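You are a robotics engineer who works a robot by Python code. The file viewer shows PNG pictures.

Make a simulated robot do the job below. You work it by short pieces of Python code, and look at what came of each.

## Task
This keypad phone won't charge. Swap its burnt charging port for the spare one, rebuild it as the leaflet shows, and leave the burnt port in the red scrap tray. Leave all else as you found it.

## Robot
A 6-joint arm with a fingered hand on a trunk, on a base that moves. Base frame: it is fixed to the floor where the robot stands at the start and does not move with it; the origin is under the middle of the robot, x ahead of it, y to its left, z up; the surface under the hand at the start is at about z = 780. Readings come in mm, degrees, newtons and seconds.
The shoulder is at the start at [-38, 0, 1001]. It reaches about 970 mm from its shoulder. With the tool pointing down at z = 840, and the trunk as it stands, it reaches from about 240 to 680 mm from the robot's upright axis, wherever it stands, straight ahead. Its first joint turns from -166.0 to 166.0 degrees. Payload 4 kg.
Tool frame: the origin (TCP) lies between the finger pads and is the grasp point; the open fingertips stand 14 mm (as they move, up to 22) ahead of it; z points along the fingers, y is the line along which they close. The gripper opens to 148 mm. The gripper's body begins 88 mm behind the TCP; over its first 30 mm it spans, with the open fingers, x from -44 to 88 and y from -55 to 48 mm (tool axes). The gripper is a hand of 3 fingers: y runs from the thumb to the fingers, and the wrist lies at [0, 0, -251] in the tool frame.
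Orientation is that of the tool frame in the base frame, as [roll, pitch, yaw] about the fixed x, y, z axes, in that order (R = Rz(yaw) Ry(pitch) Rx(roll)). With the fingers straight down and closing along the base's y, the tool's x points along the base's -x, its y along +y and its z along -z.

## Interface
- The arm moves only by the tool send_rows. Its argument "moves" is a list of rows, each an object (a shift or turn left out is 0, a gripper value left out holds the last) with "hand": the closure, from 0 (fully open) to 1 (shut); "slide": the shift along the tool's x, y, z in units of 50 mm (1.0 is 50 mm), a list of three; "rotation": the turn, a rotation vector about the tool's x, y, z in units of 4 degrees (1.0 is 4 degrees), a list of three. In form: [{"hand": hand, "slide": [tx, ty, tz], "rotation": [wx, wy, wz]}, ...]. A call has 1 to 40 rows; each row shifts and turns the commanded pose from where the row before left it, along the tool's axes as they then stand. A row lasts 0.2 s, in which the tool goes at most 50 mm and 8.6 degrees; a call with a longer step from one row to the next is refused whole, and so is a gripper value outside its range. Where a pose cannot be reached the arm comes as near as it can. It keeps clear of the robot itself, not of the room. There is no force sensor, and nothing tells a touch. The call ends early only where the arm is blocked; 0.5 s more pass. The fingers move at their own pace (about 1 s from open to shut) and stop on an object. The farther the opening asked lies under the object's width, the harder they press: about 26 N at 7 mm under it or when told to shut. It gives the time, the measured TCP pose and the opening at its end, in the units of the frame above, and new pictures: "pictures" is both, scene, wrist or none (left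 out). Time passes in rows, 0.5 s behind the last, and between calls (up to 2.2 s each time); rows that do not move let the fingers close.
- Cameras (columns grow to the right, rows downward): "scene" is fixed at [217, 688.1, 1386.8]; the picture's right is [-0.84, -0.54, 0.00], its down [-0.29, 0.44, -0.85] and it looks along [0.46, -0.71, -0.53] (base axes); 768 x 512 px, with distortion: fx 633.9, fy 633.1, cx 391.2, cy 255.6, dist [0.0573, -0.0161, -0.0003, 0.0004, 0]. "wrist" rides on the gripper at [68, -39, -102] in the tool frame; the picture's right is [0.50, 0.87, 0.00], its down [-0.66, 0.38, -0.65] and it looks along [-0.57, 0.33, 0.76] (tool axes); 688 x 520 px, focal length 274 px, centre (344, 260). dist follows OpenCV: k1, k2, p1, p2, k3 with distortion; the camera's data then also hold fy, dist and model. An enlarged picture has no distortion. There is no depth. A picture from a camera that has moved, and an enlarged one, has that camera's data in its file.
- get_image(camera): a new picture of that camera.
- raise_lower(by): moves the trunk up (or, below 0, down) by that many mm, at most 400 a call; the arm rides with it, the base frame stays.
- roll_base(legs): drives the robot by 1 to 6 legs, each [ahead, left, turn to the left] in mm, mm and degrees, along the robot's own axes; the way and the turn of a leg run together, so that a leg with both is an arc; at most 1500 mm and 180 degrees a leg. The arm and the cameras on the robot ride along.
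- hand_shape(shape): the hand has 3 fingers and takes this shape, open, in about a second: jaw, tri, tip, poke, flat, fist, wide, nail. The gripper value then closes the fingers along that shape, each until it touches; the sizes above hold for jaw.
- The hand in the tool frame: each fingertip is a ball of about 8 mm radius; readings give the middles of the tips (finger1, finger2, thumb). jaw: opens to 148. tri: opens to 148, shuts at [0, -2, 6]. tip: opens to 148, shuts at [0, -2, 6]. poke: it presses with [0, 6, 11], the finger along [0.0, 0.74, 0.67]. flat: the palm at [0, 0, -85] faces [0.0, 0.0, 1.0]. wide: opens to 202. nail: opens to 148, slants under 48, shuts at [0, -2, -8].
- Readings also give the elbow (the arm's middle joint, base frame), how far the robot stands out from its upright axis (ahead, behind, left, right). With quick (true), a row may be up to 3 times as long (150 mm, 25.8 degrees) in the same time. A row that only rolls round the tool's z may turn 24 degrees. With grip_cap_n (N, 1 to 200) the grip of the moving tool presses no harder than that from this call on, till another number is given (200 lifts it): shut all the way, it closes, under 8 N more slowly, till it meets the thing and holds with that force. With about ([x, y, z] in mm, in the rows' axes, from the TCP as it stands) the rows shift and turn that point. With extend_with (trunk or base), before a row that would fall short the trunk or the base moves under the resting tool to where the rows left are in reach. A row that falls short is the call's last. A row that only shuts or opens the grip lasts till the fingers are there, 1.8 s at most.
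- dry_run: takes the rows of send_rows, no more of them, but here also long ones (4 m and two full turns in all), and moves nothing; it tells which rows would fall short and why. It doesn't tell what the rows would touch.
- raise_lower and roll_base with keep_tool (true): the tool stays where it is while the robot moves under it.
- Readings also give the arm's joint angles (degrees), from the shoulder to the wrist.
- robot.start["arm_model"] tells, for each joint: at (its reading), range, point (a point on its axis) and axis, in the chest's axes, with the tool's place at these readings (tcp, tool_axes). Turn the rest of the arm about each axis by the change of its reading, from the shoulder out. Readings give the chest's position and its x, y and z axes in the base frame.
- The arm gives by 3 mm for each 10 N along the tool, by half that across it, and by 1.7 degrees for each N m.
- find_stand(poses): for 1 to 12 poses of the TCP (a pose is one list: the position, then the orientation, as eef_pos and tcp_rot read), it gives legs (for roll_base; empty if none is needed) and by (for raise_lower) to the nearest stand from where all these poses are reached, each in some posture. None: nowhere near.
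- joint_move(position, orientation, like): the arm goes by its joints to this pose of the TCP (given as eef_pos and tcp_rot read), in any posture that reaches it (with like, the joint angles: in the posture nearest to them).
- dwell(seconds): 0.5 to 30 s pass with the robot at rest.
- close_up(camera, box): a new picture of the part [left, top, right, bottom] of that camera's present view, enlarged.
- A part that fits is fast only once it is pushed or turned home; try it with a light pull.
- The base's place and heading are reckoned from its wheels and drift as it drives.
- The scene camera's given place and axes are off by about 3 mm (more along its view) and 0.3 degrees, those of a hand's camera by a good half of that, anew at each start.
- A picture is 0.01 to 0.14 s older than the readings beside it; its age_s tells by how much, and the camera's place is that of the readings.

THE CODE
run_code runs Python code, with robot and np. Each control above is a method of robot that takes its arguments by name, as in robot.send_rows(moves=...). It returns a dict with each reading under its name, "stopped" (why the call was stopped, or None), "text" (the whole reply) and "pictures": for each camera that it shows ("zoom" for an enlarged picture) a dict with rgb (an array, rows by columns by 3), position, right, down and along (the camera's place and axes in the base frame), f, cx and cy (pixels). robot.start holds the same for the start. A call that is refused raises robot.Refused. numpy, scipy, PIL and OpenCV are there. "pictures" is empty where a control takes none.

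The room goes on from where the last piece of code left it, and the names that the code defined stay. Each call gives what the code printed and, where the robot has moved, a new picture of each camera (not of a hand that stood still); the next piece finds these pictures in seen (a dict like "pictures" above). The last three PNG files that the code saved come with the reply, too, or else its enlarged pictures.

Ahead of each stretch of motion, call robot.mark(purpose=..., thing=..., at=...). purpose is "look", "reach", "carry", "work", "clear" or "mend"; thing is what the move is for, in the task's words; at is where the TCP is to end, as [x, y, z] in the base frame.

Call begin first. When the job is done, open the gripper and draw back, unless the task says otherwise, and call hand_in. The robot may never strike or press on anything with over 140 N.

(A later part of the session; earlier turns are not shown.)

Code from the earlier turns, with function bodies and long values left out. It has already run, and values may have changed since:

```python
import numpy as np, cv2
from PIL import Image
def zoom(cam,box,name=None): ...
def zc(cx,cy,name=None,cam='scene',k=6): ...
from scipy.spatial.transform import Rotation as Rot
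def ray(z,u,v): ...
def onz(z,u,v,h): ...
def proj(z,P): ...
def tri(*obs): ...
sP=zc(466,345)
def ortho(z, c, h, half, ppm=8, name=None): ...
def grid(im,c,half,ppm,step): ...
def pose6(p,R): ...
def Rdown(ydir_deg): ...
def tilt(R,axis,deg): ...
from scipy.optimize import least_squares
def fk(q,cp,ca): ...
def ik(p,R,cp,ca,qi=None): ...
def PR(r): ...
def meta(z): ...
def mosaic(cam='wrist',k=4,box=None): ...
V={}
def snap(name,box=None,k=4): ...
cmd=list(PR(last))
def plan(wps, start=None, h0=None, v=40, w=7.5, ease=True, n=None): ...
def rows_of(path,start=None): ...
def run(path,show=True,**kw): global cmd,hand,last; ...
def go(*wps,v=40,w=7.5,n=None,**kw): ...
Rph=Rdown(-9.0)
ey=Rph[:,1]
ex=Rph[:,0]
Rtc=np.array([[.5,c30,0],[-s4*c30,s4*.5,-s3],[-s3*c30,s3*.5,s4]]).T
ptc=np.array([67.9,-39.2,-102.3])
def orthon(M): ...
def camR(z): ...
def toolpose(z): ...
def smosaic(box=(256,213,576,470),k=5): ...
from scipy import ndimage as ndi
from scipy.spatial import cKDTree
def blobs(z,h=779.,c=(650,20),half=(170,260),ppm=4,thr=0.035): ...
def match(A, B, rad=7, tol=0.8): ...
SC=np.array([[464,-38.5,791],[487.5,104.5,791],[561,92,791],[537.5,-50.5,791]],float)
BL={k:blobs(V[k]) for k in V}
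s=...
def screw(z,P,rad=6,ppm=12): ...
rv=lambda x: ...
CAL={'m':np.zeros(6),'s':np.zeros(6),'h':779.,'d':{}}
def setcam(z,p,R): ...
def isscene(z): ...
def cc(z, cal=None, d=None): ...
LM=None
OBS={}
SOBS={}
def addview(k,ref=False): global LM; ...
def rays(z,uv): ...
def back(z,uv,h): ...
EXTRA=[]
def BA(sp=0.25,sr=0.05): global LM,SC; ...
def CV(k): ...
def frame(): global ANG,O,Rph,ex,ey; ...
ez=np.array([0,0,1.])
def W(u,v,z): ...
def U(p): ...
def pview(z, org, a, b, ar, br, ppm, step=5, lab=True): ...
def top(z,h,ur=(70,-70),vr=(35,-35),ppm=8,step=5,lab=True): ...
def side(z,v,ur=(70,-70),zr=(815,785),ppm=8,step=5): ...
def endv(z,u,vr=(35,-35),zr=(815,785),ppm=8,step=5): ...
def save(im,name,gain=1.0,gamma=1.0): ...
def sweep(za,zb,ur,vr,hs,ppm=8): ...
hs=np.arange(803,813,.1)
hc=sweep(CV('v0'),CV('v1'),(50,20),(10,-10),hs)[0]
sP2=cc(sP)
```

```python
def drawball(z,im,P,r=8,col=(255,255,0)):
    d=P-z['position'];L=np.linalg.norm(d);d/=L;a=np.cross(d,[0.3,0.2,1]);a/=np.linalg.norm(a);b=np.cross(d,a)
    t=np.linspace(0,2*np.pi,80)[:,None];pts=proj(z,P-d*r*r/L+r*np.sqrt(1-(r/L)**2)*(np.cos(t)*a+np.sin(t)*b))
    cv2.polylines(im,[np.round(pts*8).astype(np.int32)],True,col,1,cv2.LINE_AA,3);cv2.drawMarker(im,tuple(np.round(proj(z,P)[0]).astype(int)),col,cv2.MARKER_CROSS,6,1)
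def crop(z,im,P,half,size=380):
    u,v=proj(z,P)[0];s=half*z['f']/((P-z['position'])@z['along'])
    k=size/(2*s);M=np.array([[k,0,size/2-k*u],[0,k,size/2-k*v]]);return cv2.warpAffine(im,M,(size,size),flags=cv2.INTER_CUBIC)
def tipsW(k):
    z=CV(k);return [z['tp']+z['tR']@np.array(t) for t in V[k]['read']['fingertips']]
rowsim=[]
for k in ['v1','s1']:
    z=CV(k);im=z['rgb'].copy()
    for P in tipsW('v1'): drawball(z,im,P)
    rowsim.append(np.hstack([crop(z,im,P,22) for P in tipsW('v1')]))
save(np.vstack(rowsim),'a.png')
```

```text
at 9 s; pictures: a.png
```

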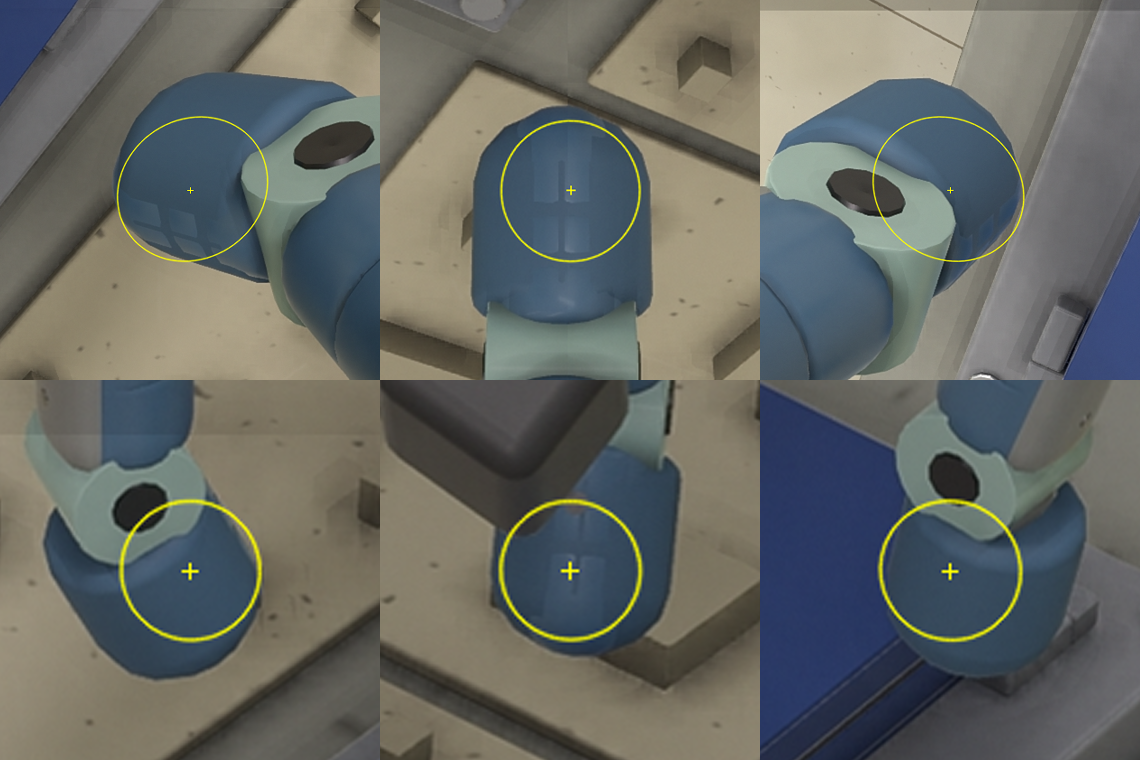

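```python
def locate(k,sp=0.3,sr=0.06,pr=True):
    addview(k) if k not in OBS else None
    mz=meta(V[k]);ids,uv=OBS[k]
    def f(d):
        z=cc(mz,CAL,d);res=[np.r_[d[:3]/sp,d[3:]/sr]]
        if len(ids):
            P=back(z,uv,CAL['h']);dv=P-z['position'];dist=np.linalg.norm(dv,axis=1);sg=0.07+0.3*dist/z['f']*dist/abs(dv[:,2])
            e=(P[:,:2]-LM[ids])/sg[:,None];res.append((e/(1+(e/2)**2)**.25).ravel())
        for i,s in SOBS[k].items(): res.append((back(z,s,CAL['hs'])[0]-SC[i])[:2]/0.1)
        return np.concatenate(res)
    s=least_squares(f,np.zeros(6));CAL['d'][k]=s.x;z=CV(k)
    if pr: print(k,'d',s.x,'rms',round(np.sqrt((s.fun**2).mean()),2),'TCP uvz',U(z['tp']),'rot vs phone (tool axes)',np.degrees(Rot.from_matrix(Rph.T@z['tR']).as_rotvec()))
    return z
def sync(k):
    z=CV(k);cmd[0]=z['tp'].copy();cmd[1]=z['tR'].copy()
def look(k,box=None,sy=True,name='a.png'):
    snap(k,box);z=locate(k)
    print('   true-cmd uvz',U(z['tp'])-U(cmd[0]),np.degrees(Rot.from_matrix(cmd[1].T@z['tR']).as_rotvec()))
    if sy: sync(k)
    if name: Image.fromarray(z['rgb'][260:1560,688:2064]).resize((1100,1040),Image.LANCZOS).save(name)
    return z
def hr(r): return (82.2-r)/75.0
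sync('v1')
robot.mark(purpose='reach',thing='back cover',at=list(W(0,11,811)))
r=go((W(0,11,811),Rph,hr(50)),v=15)
z=look('v2')
zs=zc(466,335,'b.png',k=5)
```

```text
t 10.2 stop None cmd [523.64  26.37 811.  ] meas-cmd [ 1.66 -0.07  1.8 ] rot [ 0.21 -0.54  0.08] hand 0.429 w 82.6 [[41.9, 24.3, 5.2], [-43.0, 24.8, 5.4], [-0.3, -50.2, 5.4]] chest [142.0, 120.4, 1007.7]
v2 blobs 133 matched 192 screws [0, 2]
v2 d [ 0.45  0.92 -0.4   0.02 -0.02 -0.09] rms 0.28 TCP uvz [  0.58  11.72 812.26] rot vs phone (tool axes) [-0.48  0.34 -0.25]
   true-cmd uvz [0.58 0.72 1.26] [-0.48  0.34 -0.25]
at 10 s; pictures: scene, wrist, a.png, b.png
```

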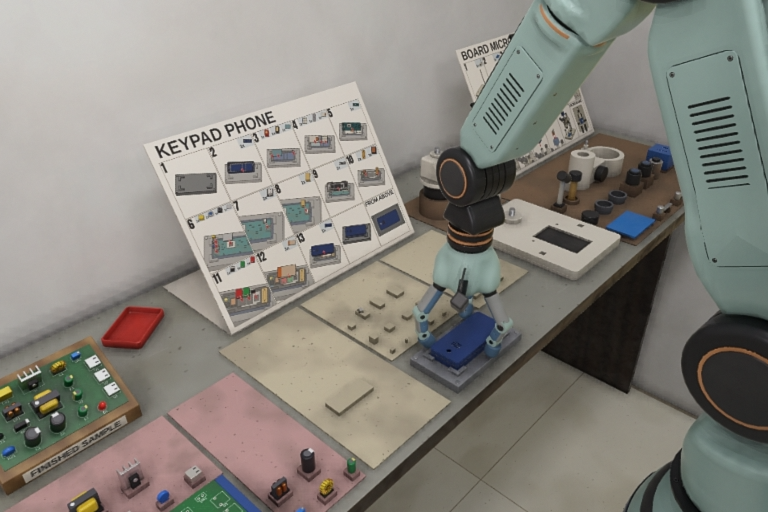

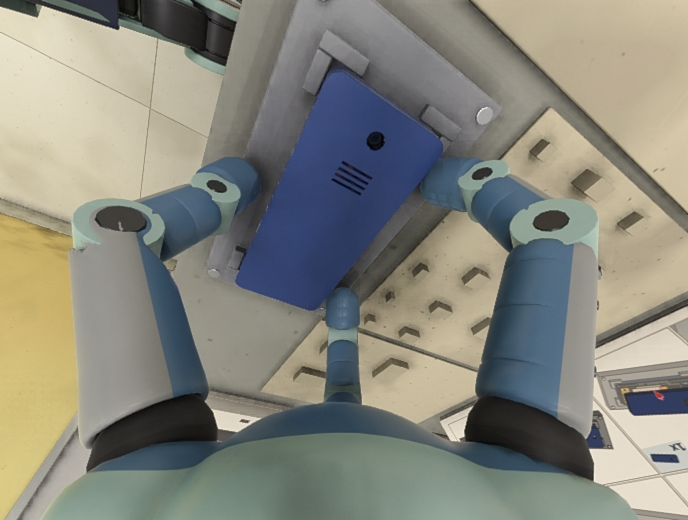

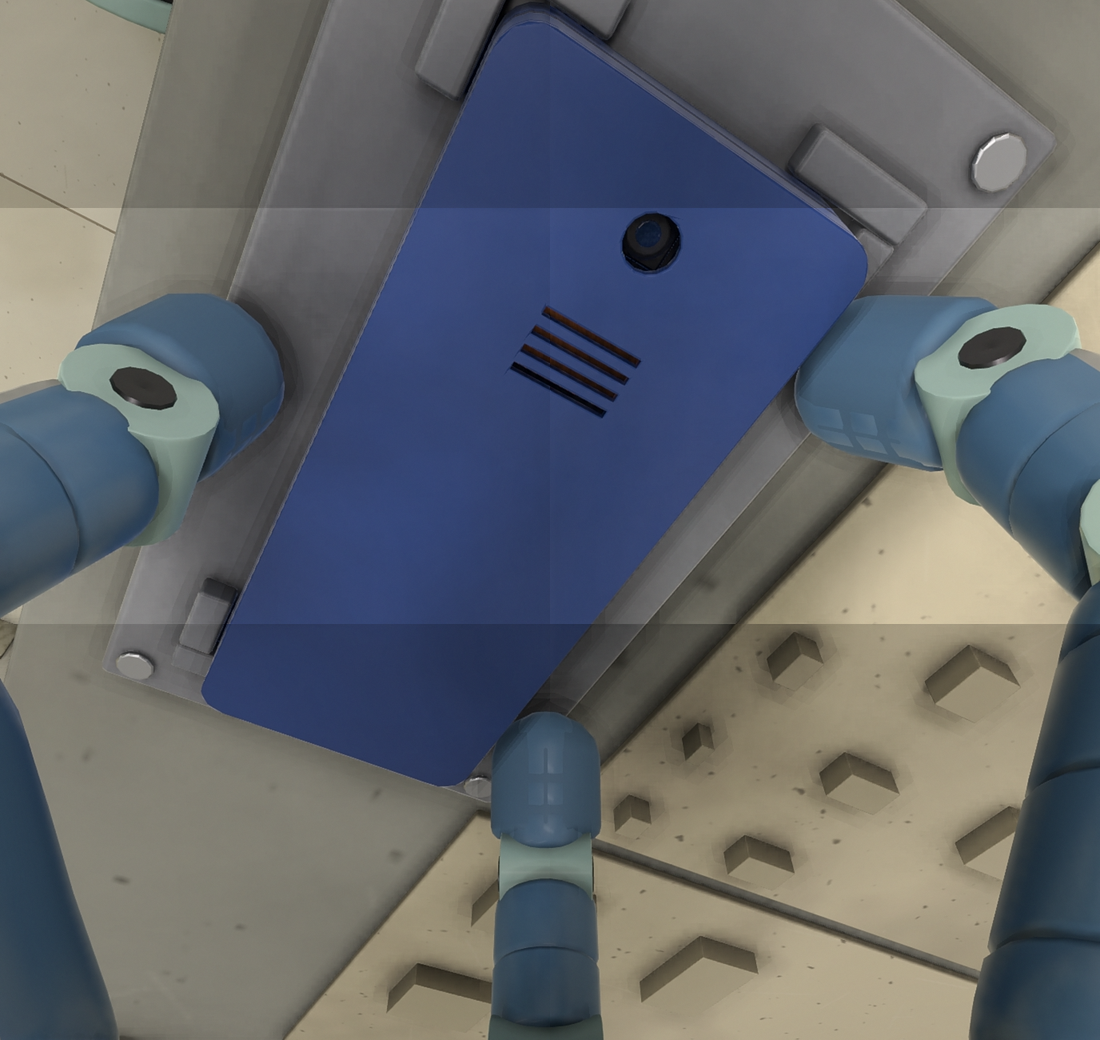

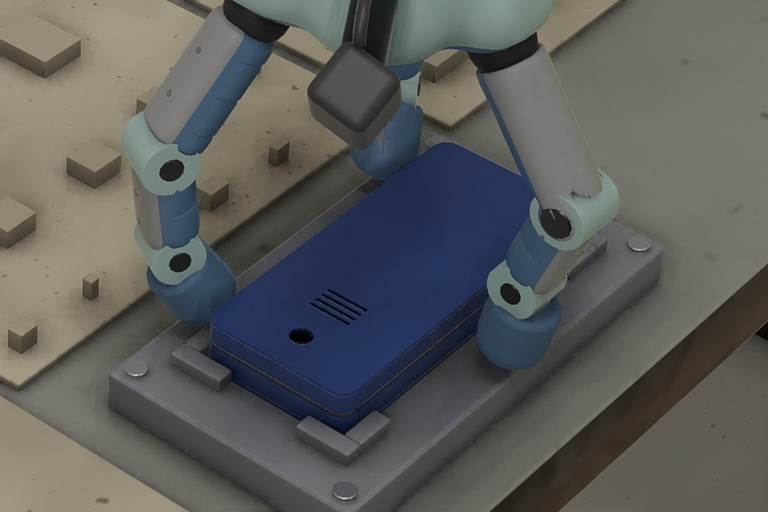

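```python
def dedupe():
    global LM
    t=cKDTree(LM);rep=np.arange(len(LM))
    for i,j in sorted(t.query_pairs(0.6)): rep[j]=rep[i]
    u,inv=np.unique(rep,return_inverse=True);LM=LM[u]
    for k in OBS:
        ids=inv[OBS[k][0]];_,f=np.unique(ids,return_index=True);OBS[k]=(ids[f],OBS[k][1][f])
dedupe();print(len(LM))
BA(0.5,0.12);frame();print(O,ANG)
for k in ['v0','v1','v2']:
    z=CV(k);p,R=PR(V[k]['read']);print(k,U(z['tp']),'eef-true',p-z['tp'],np.degrees(Rot.from_matrix(R@z['tR'].T).as_rotvec()))
z=CV('v2');im=z['rgb'].copy()
for P in tipsW('v2'): drawball(z,im,P);print(U(P))
zs2=cc(zs);im2=zs2['rgb'].copy()
for P in tipsW('v2'): drawball(zs2,im2,P)
save(np.vstack([np.hstack([crop(z,im,P,22) for P in tipsW('v2')]),np.hstack([crop(zs2,im2,P,22) for P in tipsW('v2')])]),'a.png')
```

```text
335
mount [ 0.01  0.46  0.03 -0.1  -0.04 -0.02] +- [0.51 0.47 1.14 0.06 0.06 0.13]
scene [ 0.66  1.31 -0.25 -0.11 -0.03  0.13] h 780.36 +- 1.35 hs 792.5
  v0 0.024 [-0.05  0.04 -0.1  -0.03  0.02  0.03]
  v1 0.022 [-0.2  -0.5   0.23 -0.06 -0.05  0.04]
  s1 0.021 None
  v2 0.025 [ 0.24  0.44 -0.13  0.   -0.03 -0.06]
[[463.8  -37.14 792.5 ]
 [487.81 105.35 792.5 ]
 [561.13  92.99 792.5 ]
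 [537.1  -49.55 792.5 ]]
[512.46  27.91   0.  ] -9.565385597223411
v0 [-71.37 -35.59 985.42] eef-true [1.6  0.05 0.18] [-0.09 -0.01 -0.17]
v1 [ -1.72   9.87 850.05] eef-true [-0.11  0.12  1.15] [ 0.04  0.01 -0.08]
v2 [  0.41  11.88 812.53] eef-true [ 1.06 -0.04  0.27] [-0.02 -0.   -0.2 ]
[ 42.45  36.03 807.77]
[-42.45  36.92 807.11]
[ -0.09 -38.27 806.69]
at 10 s; pictures: a.png
```

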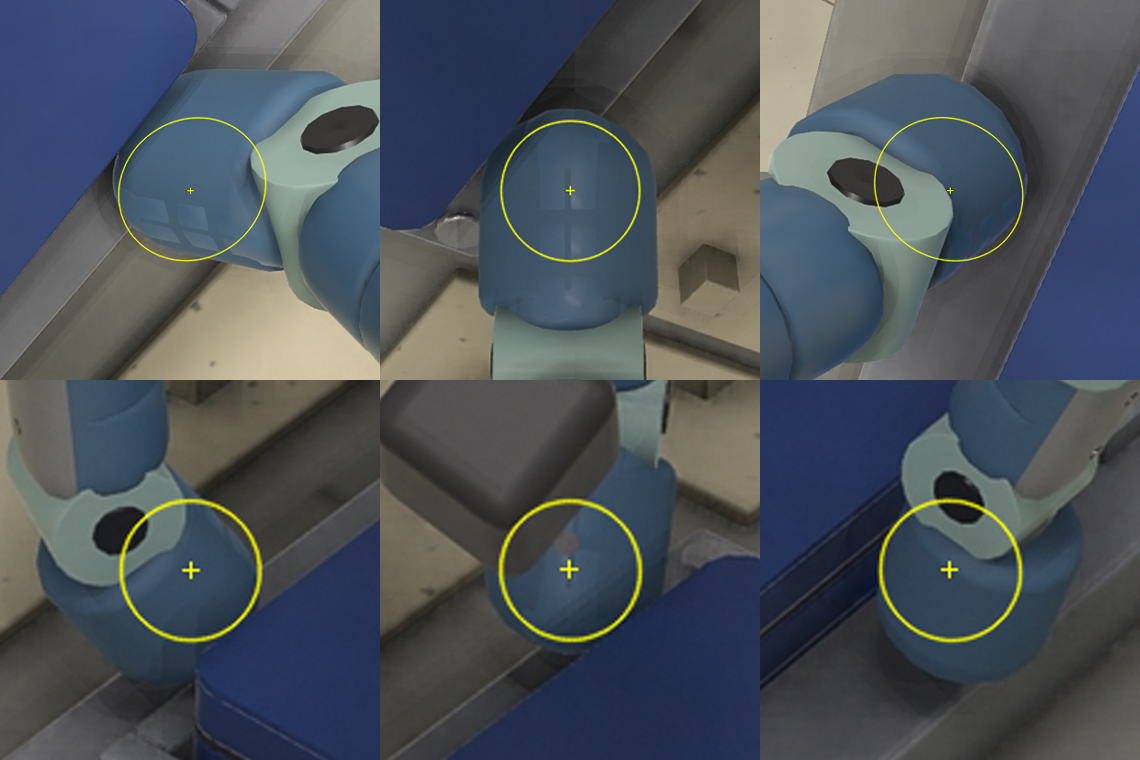

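```python
sync('v2')
robot.mark(purpose='reach',thing='back cover',at=list(W(0,11,811.5)))
r=run([(W(0,11,811.5),Rph,hr(49)),(W(0,11,811.5),Rph,1.0),(W(0,11,811.5),Rph,1.0)],grip_cap_n=20)
z=look('v3',sy=False)
print([U(P) for P in tipsW('v3')])
zs=zc(466,335,'b.png',k=5)
```

```text
t 12.1 stop None cmd [523.31  26.08 811.5 ] meas-cmd [ 0.89 -0.28 -1.2 ] rot [-0.28  0.15 -0.03] hand 1.0 w 66.2 [[33.1, 19.5, 6.0], [-35.4, 21.1, 6.0], [0.1, -43.6, 5.6]] chest [142.4, 120.5, 1007.6]
v3 blobs 136 matched 127 screws [0, 2]
v3 d [ 0.58 -1.49 -1.01 -0.05  0.14  0.06] rms 0.45 TCP uvz [  0.26  11.65 810.12] rot vs phone (tool axes) [ 0.15 -0.27  0.07]
   true-cmd uvz [ 0.26  0.65 -1.38] [ 0.15 -0.27  0.07]
[array([ 33.3 ,  31.18, 803.91]), array([-35.2 ,  32.69, 804.23]), array([  0.38, -31.96, 804.63])]
at 12 s; pictures: scene, wrist, a.png, b.png
```

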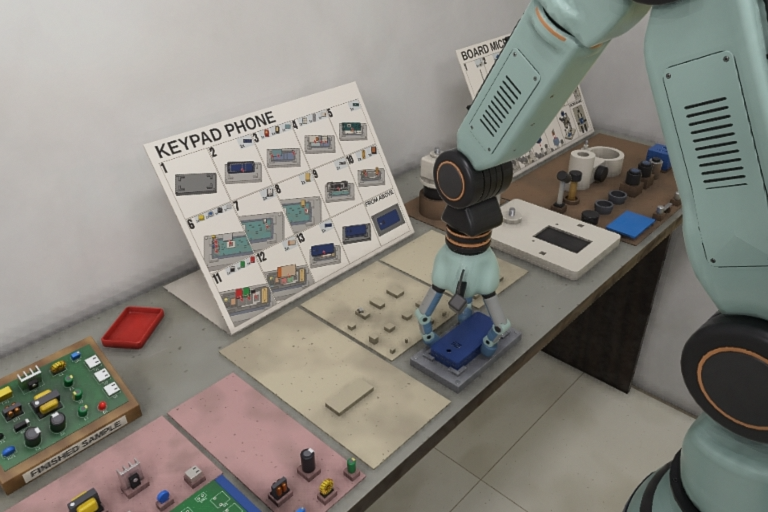

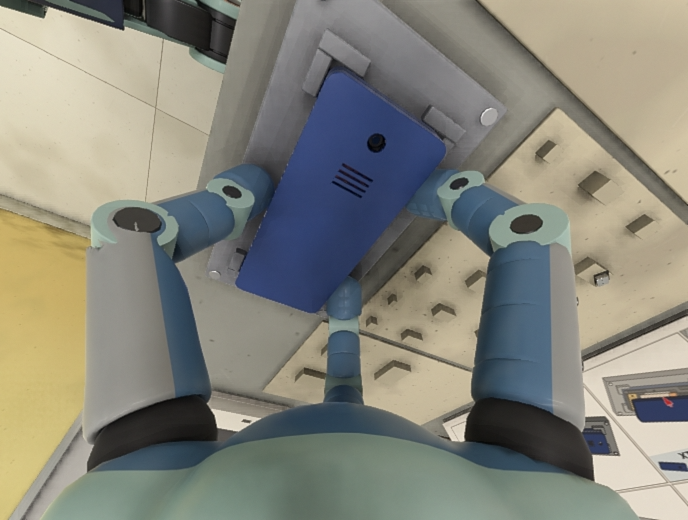

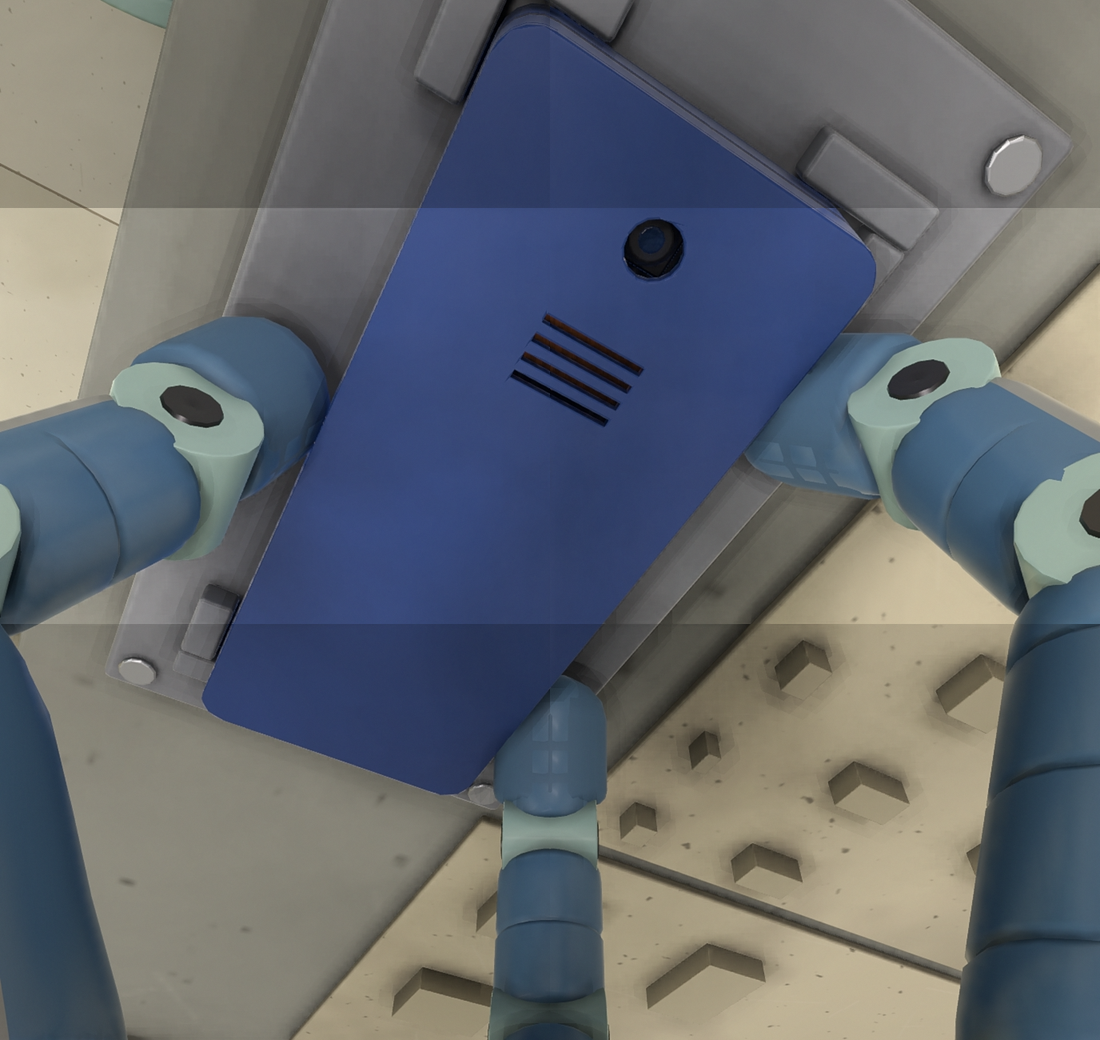

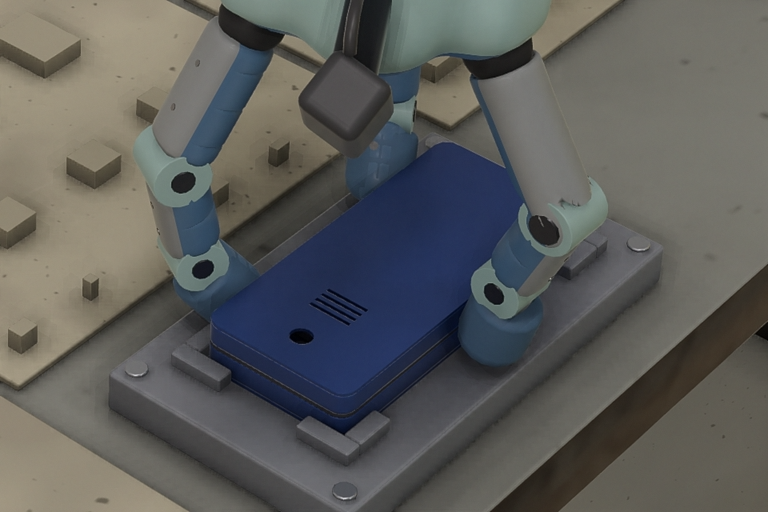

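```python
locate.__defaults__=(1.0,0.2,True)
locate('v3');sync('v3')
G_cover=(cmd[0].copy(),cmd[1].copy())
robot.mark(purpose='work',thing='back cover',at=list(cmd[0]+[0,0,9]))
r=run([(cmd[0]+[0,0,d],cmd[1],1.0) for d in (1.5,3,5,7,9)])
z=look('v4',sy=False)
print([U(P) for P in tipsW('v4')])
zs=zc(466,335,'b.png',k=5)
```

```text
v3 d [ 0.6  -1.52 -1.03 -0.05  0.14  0.06] rms 0.18 TCP uvz [  0.23  11.67 810.09] rot vs phone (tool axes) [ 0.15 -0.27  0.07]
t 13.6 stop None cmd [524.01  26.2  819.09] meas-cmd [-0.41 -0.5   0.51] rot [-0.03 -0.04  0.03] hand 1.0 w 52.4 [[14.5, 17.4, 2.2], [-16.0, 16.4, 2.8], [0.3, -40.1, 5.8]] chest [142.3, 120.5, 1007.7]
v4 blobs 134 matched 130 screws [0, 2]
v4 d [-0.22 -0.27  0.16  0.   -0.02  0.05] rms 0.14 TCP uvz [  0.14  10.44 818.53] rot vs phone (tool axes) [ 0.18 -0.25  0.07]
   true-cmd uvz [-0.09 -1.24 -0.57] [ 0.04  0.02 -0.  ]
[array([ 14.61,  27.85, 816.21]), array([-15.89,  26.81, 815.74]), array([  0.46, -29.68, 812.85])]
at 14 s; pictures: scene, wrist, a.png, b.png
```

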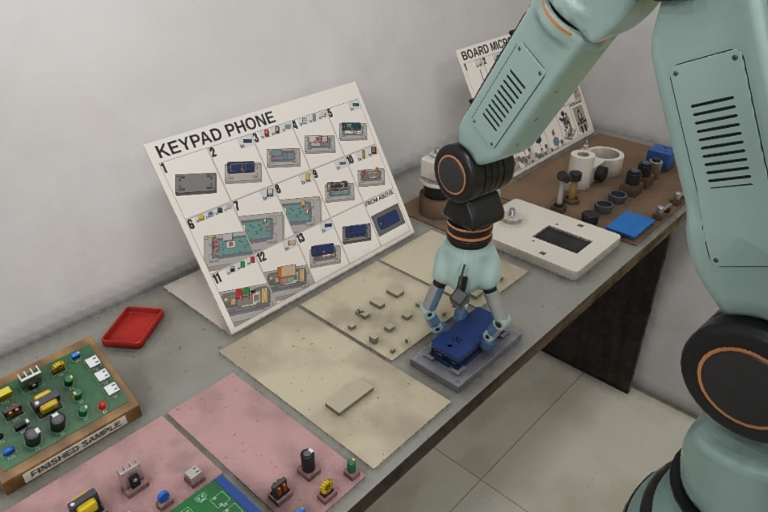

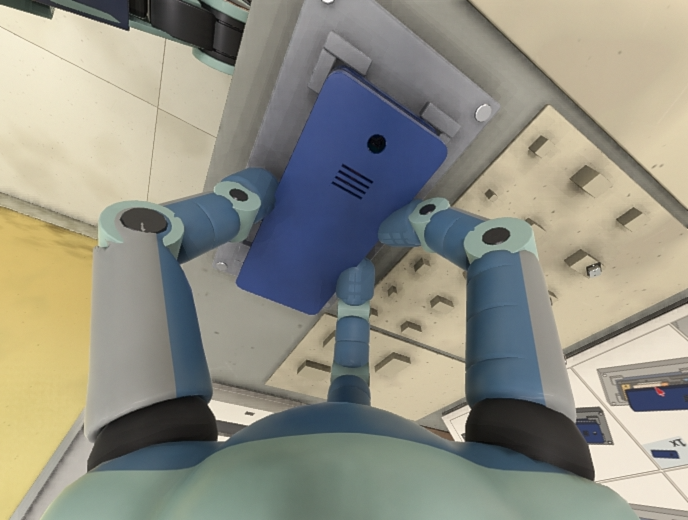

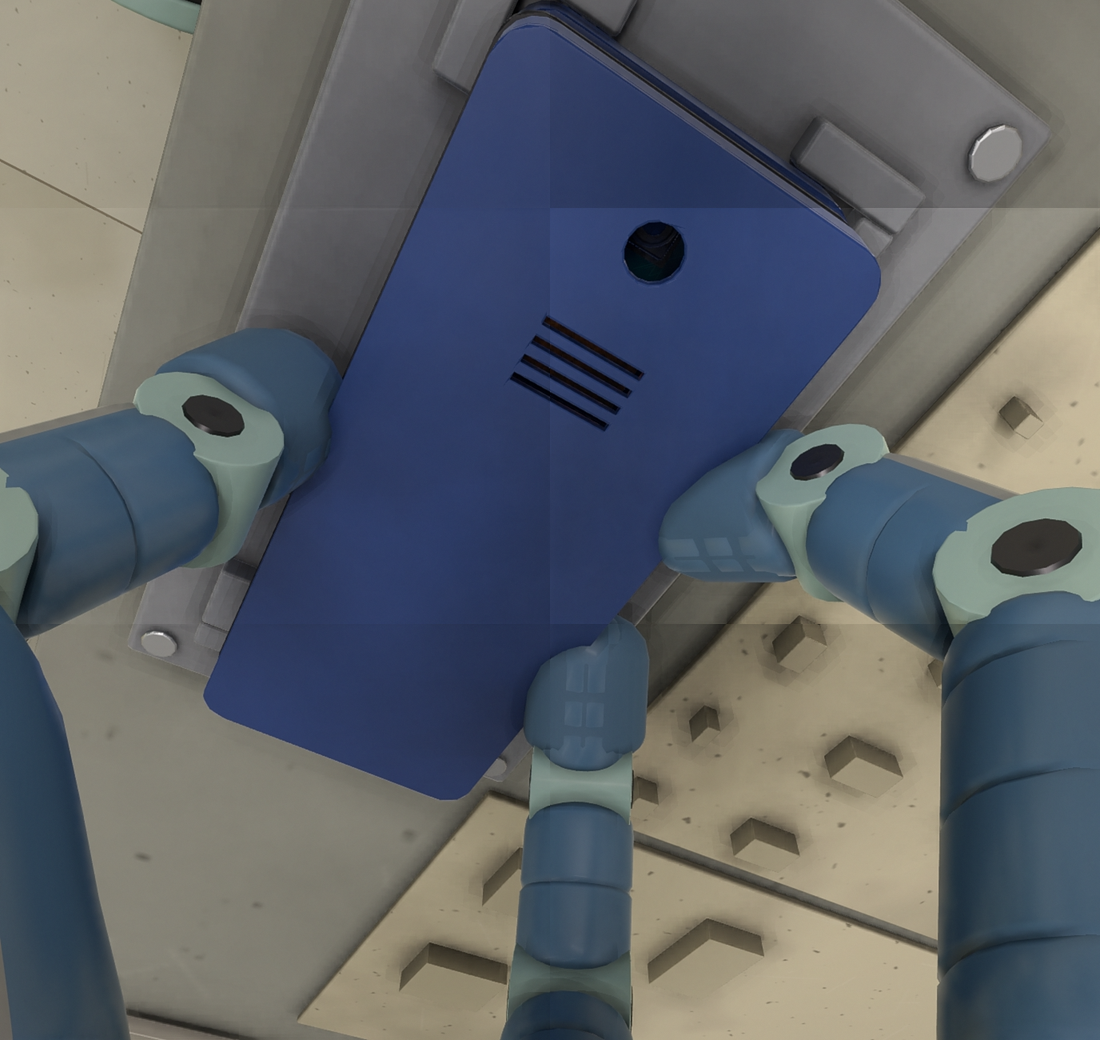

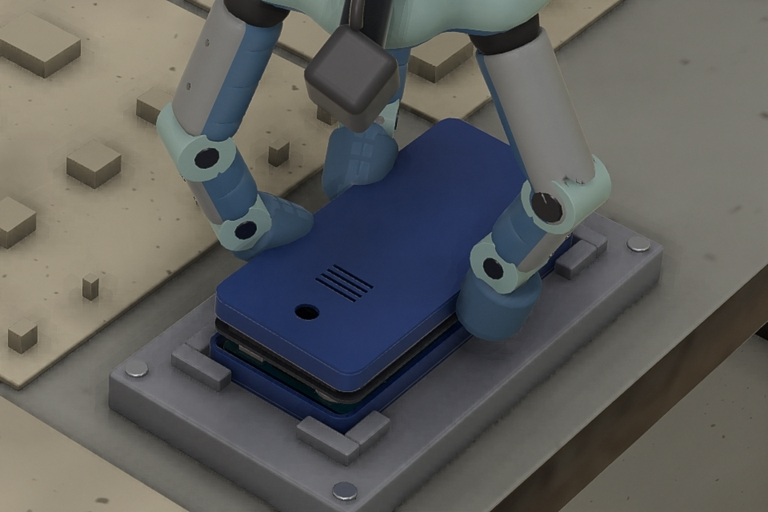

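```python
za=zc(455,358,'a.png',k=11)
zb=zc(490,345,'c.png',k=11)
save(za['rgb'],'a.png',1.6,.7);save(zb['rgb'],'c.png',1.6,.7)
save(np.vstack([side(za,-25,(65,-5),(825,788),14),endv(za,57.5,zr=(825,788),ppm=14)]),'b.png',1.6,.7)
print(sweep(CV('v4'),cc(za),(50,20),(10,-10),np.arange(808,822,.1)))
```

```text
(817.9, 0.9)
at 14 s; pictures: a.png, c.png, b.png
```

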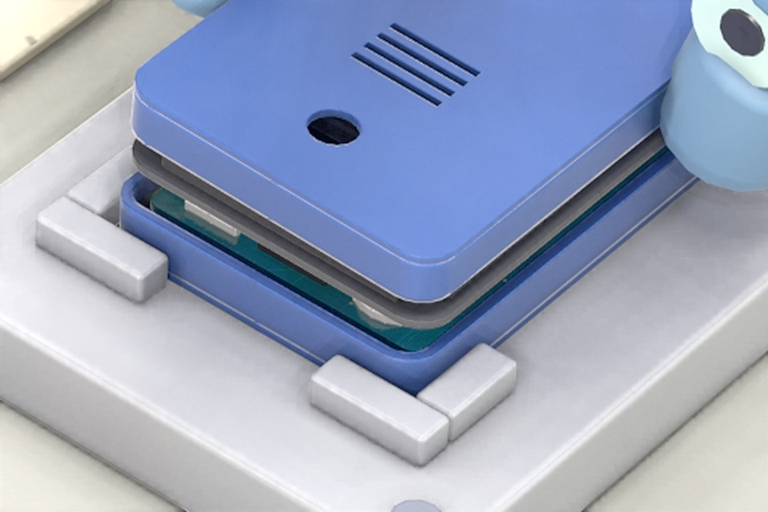

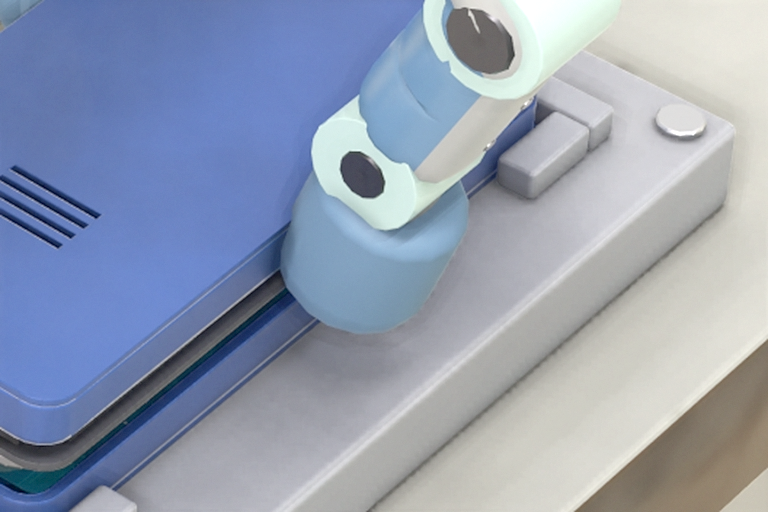

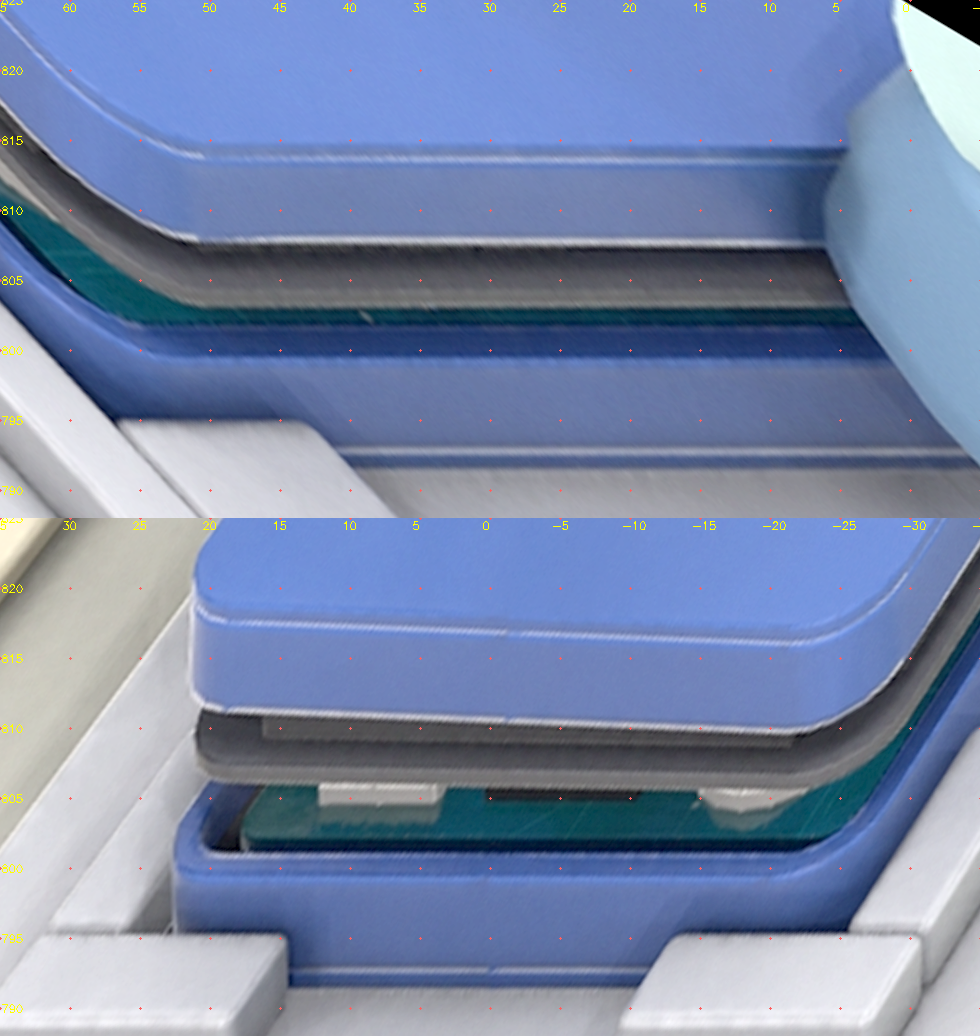

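```python
save(np.vstack([top(CV('v4'),817.9,ppm=8),top(CV('v4'),807.0,(70,30),(35,-35),8)[:,:320].repeat(1,1) if False else top(CV('v3'),808.65,ppm=8)]),'a.png',1.4,.8)
z6=zoom('wrist',[320,45,435,132]);z7=zoom('wrist',[380,90,495,177])
def same(z,k):
    o=cc(meta(V[k]),CAL,CAL['d'][k]);o.update(f=z['f'],cx=z['cx'],cy=z['cy'],rgb=z['rgb']);return o
save(np.hstack([z6['rgb'],z7['rgb']]),'b.png',1.6,.7)
save(np.hstack([top(CV('v4'),h,(65,45),(30,-30),14,2.5) for h in (799.9,807.0,810.5,817.9)]),'c.png',1.6,.7)
```

```text
at 14 s; pictures: a.png, b.png, c.png
```

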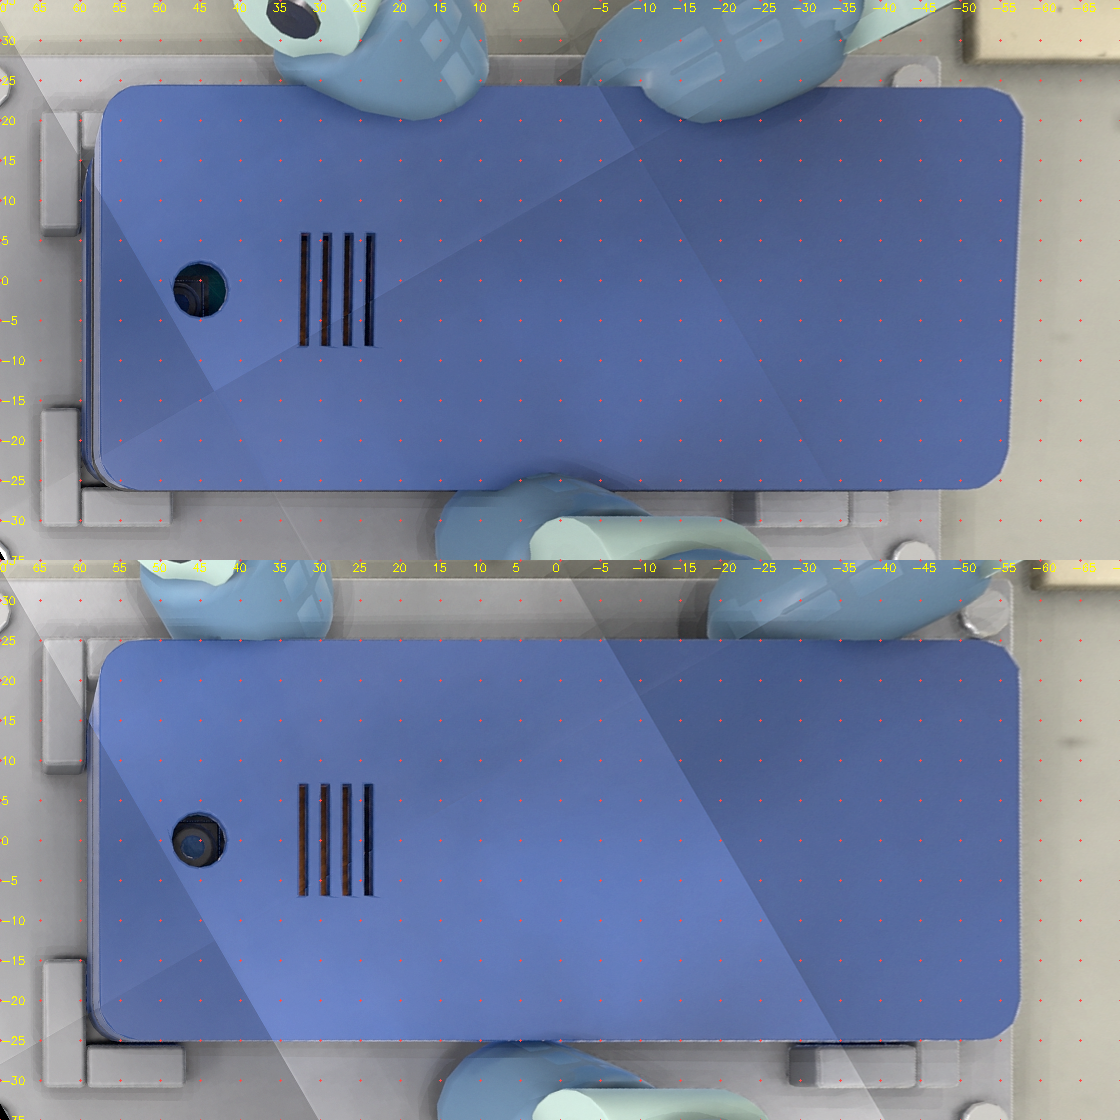

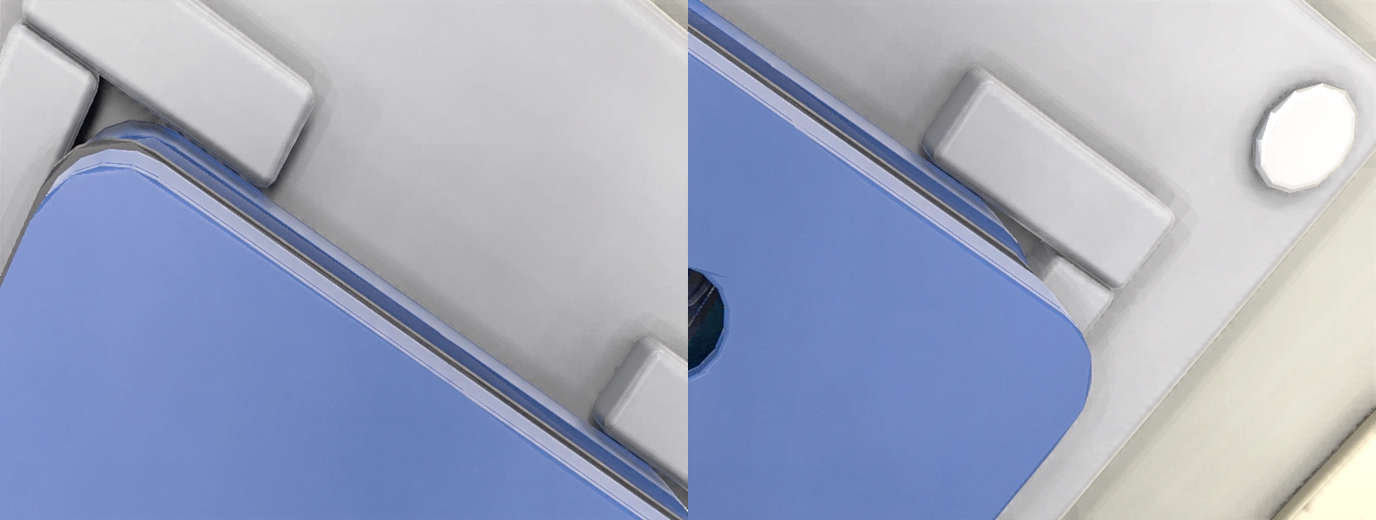

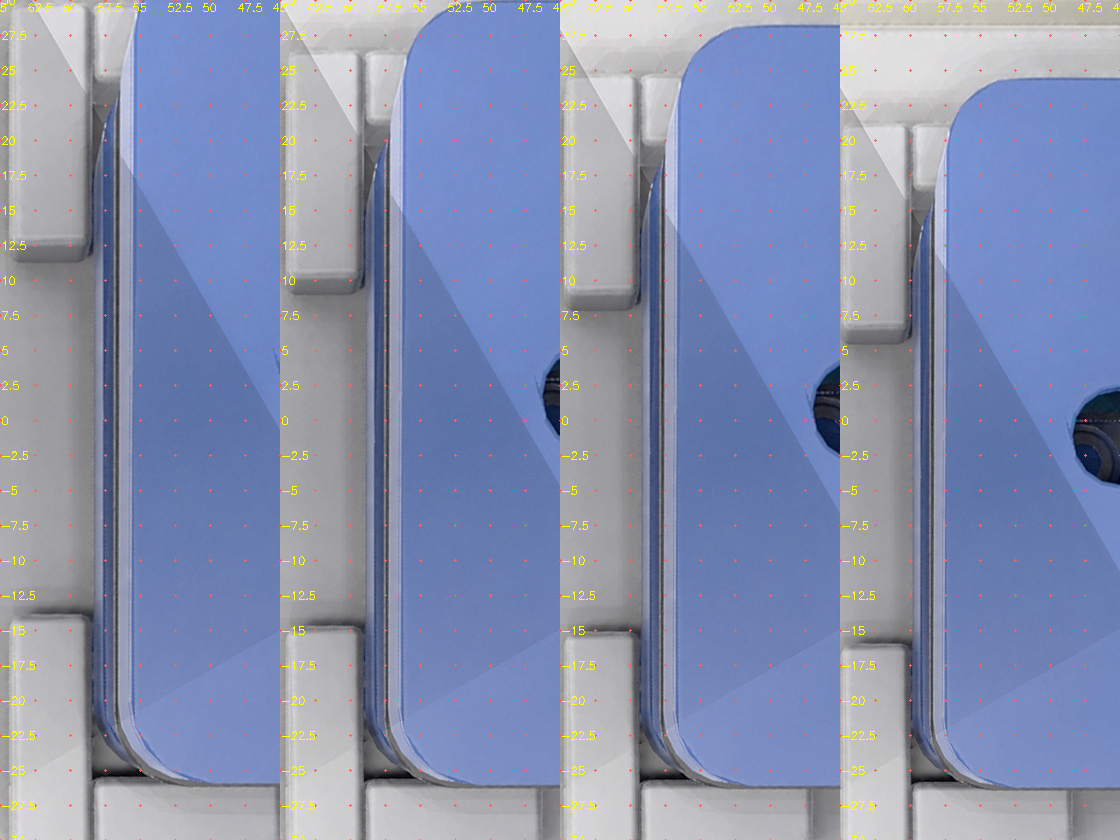

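```python
sync('v4');p0=cmd[0].copy();R0=cmd[1].copy()
robot.mark(purpose='mend',thing='midframe that came up with the back cover',at=list(p0+1.3*ey-6.6*ez))
r=run([(p0+1.3*ey-d*ez,R0,1.0) for d in (1.0,3.0,5.0,6.6)])
z=look('v5',sy=False)
print([U(P) for P in tipsW('v5')])
za=zc(455,358,k=11);save(za['rgb'],'c.png',1.6,.7)
save(np.vstack([side(za,-25,(65,-5),(825,788),14),endv(za,57.5,zr=(825,788),ppm=14)]),'b.png',1.6,.7)
```

```text
t 14.6 stop None cmd [524.06  26.1  811.93] meas-cmd [0.74 1.2  1.17] rot [-0.06 -0.08  0.03] hand 1.0 w 52.3 [[14.5, 17.4, 2.2], [-16.0, 16.4, 2.8], [0.3, -40.1, 5.8]] chest [142.1, 120.5, 1007.7]
v5 blobs 133 matched 126 screws [0, 2]
v5 d [-0.17 -0.4  -0.36  0.    0.06  0.01] rms 0.13 TCP uvz [  0.06  12.   813.26] rot vs phone (tool axes) [ 0.18 -0.26  0.07]
   true-cmd uvz [-0.07  0.27  1.33] [-0.01 -0.01  0.  ]
[array([ 14.53,  29.41, 810.94]), array([-15.97,  28.37, 810.48]), array([  0.39, -28.12, 807.58])]
at 15 s; pictures: scene, wrist, a.png, c.png, b.png
```

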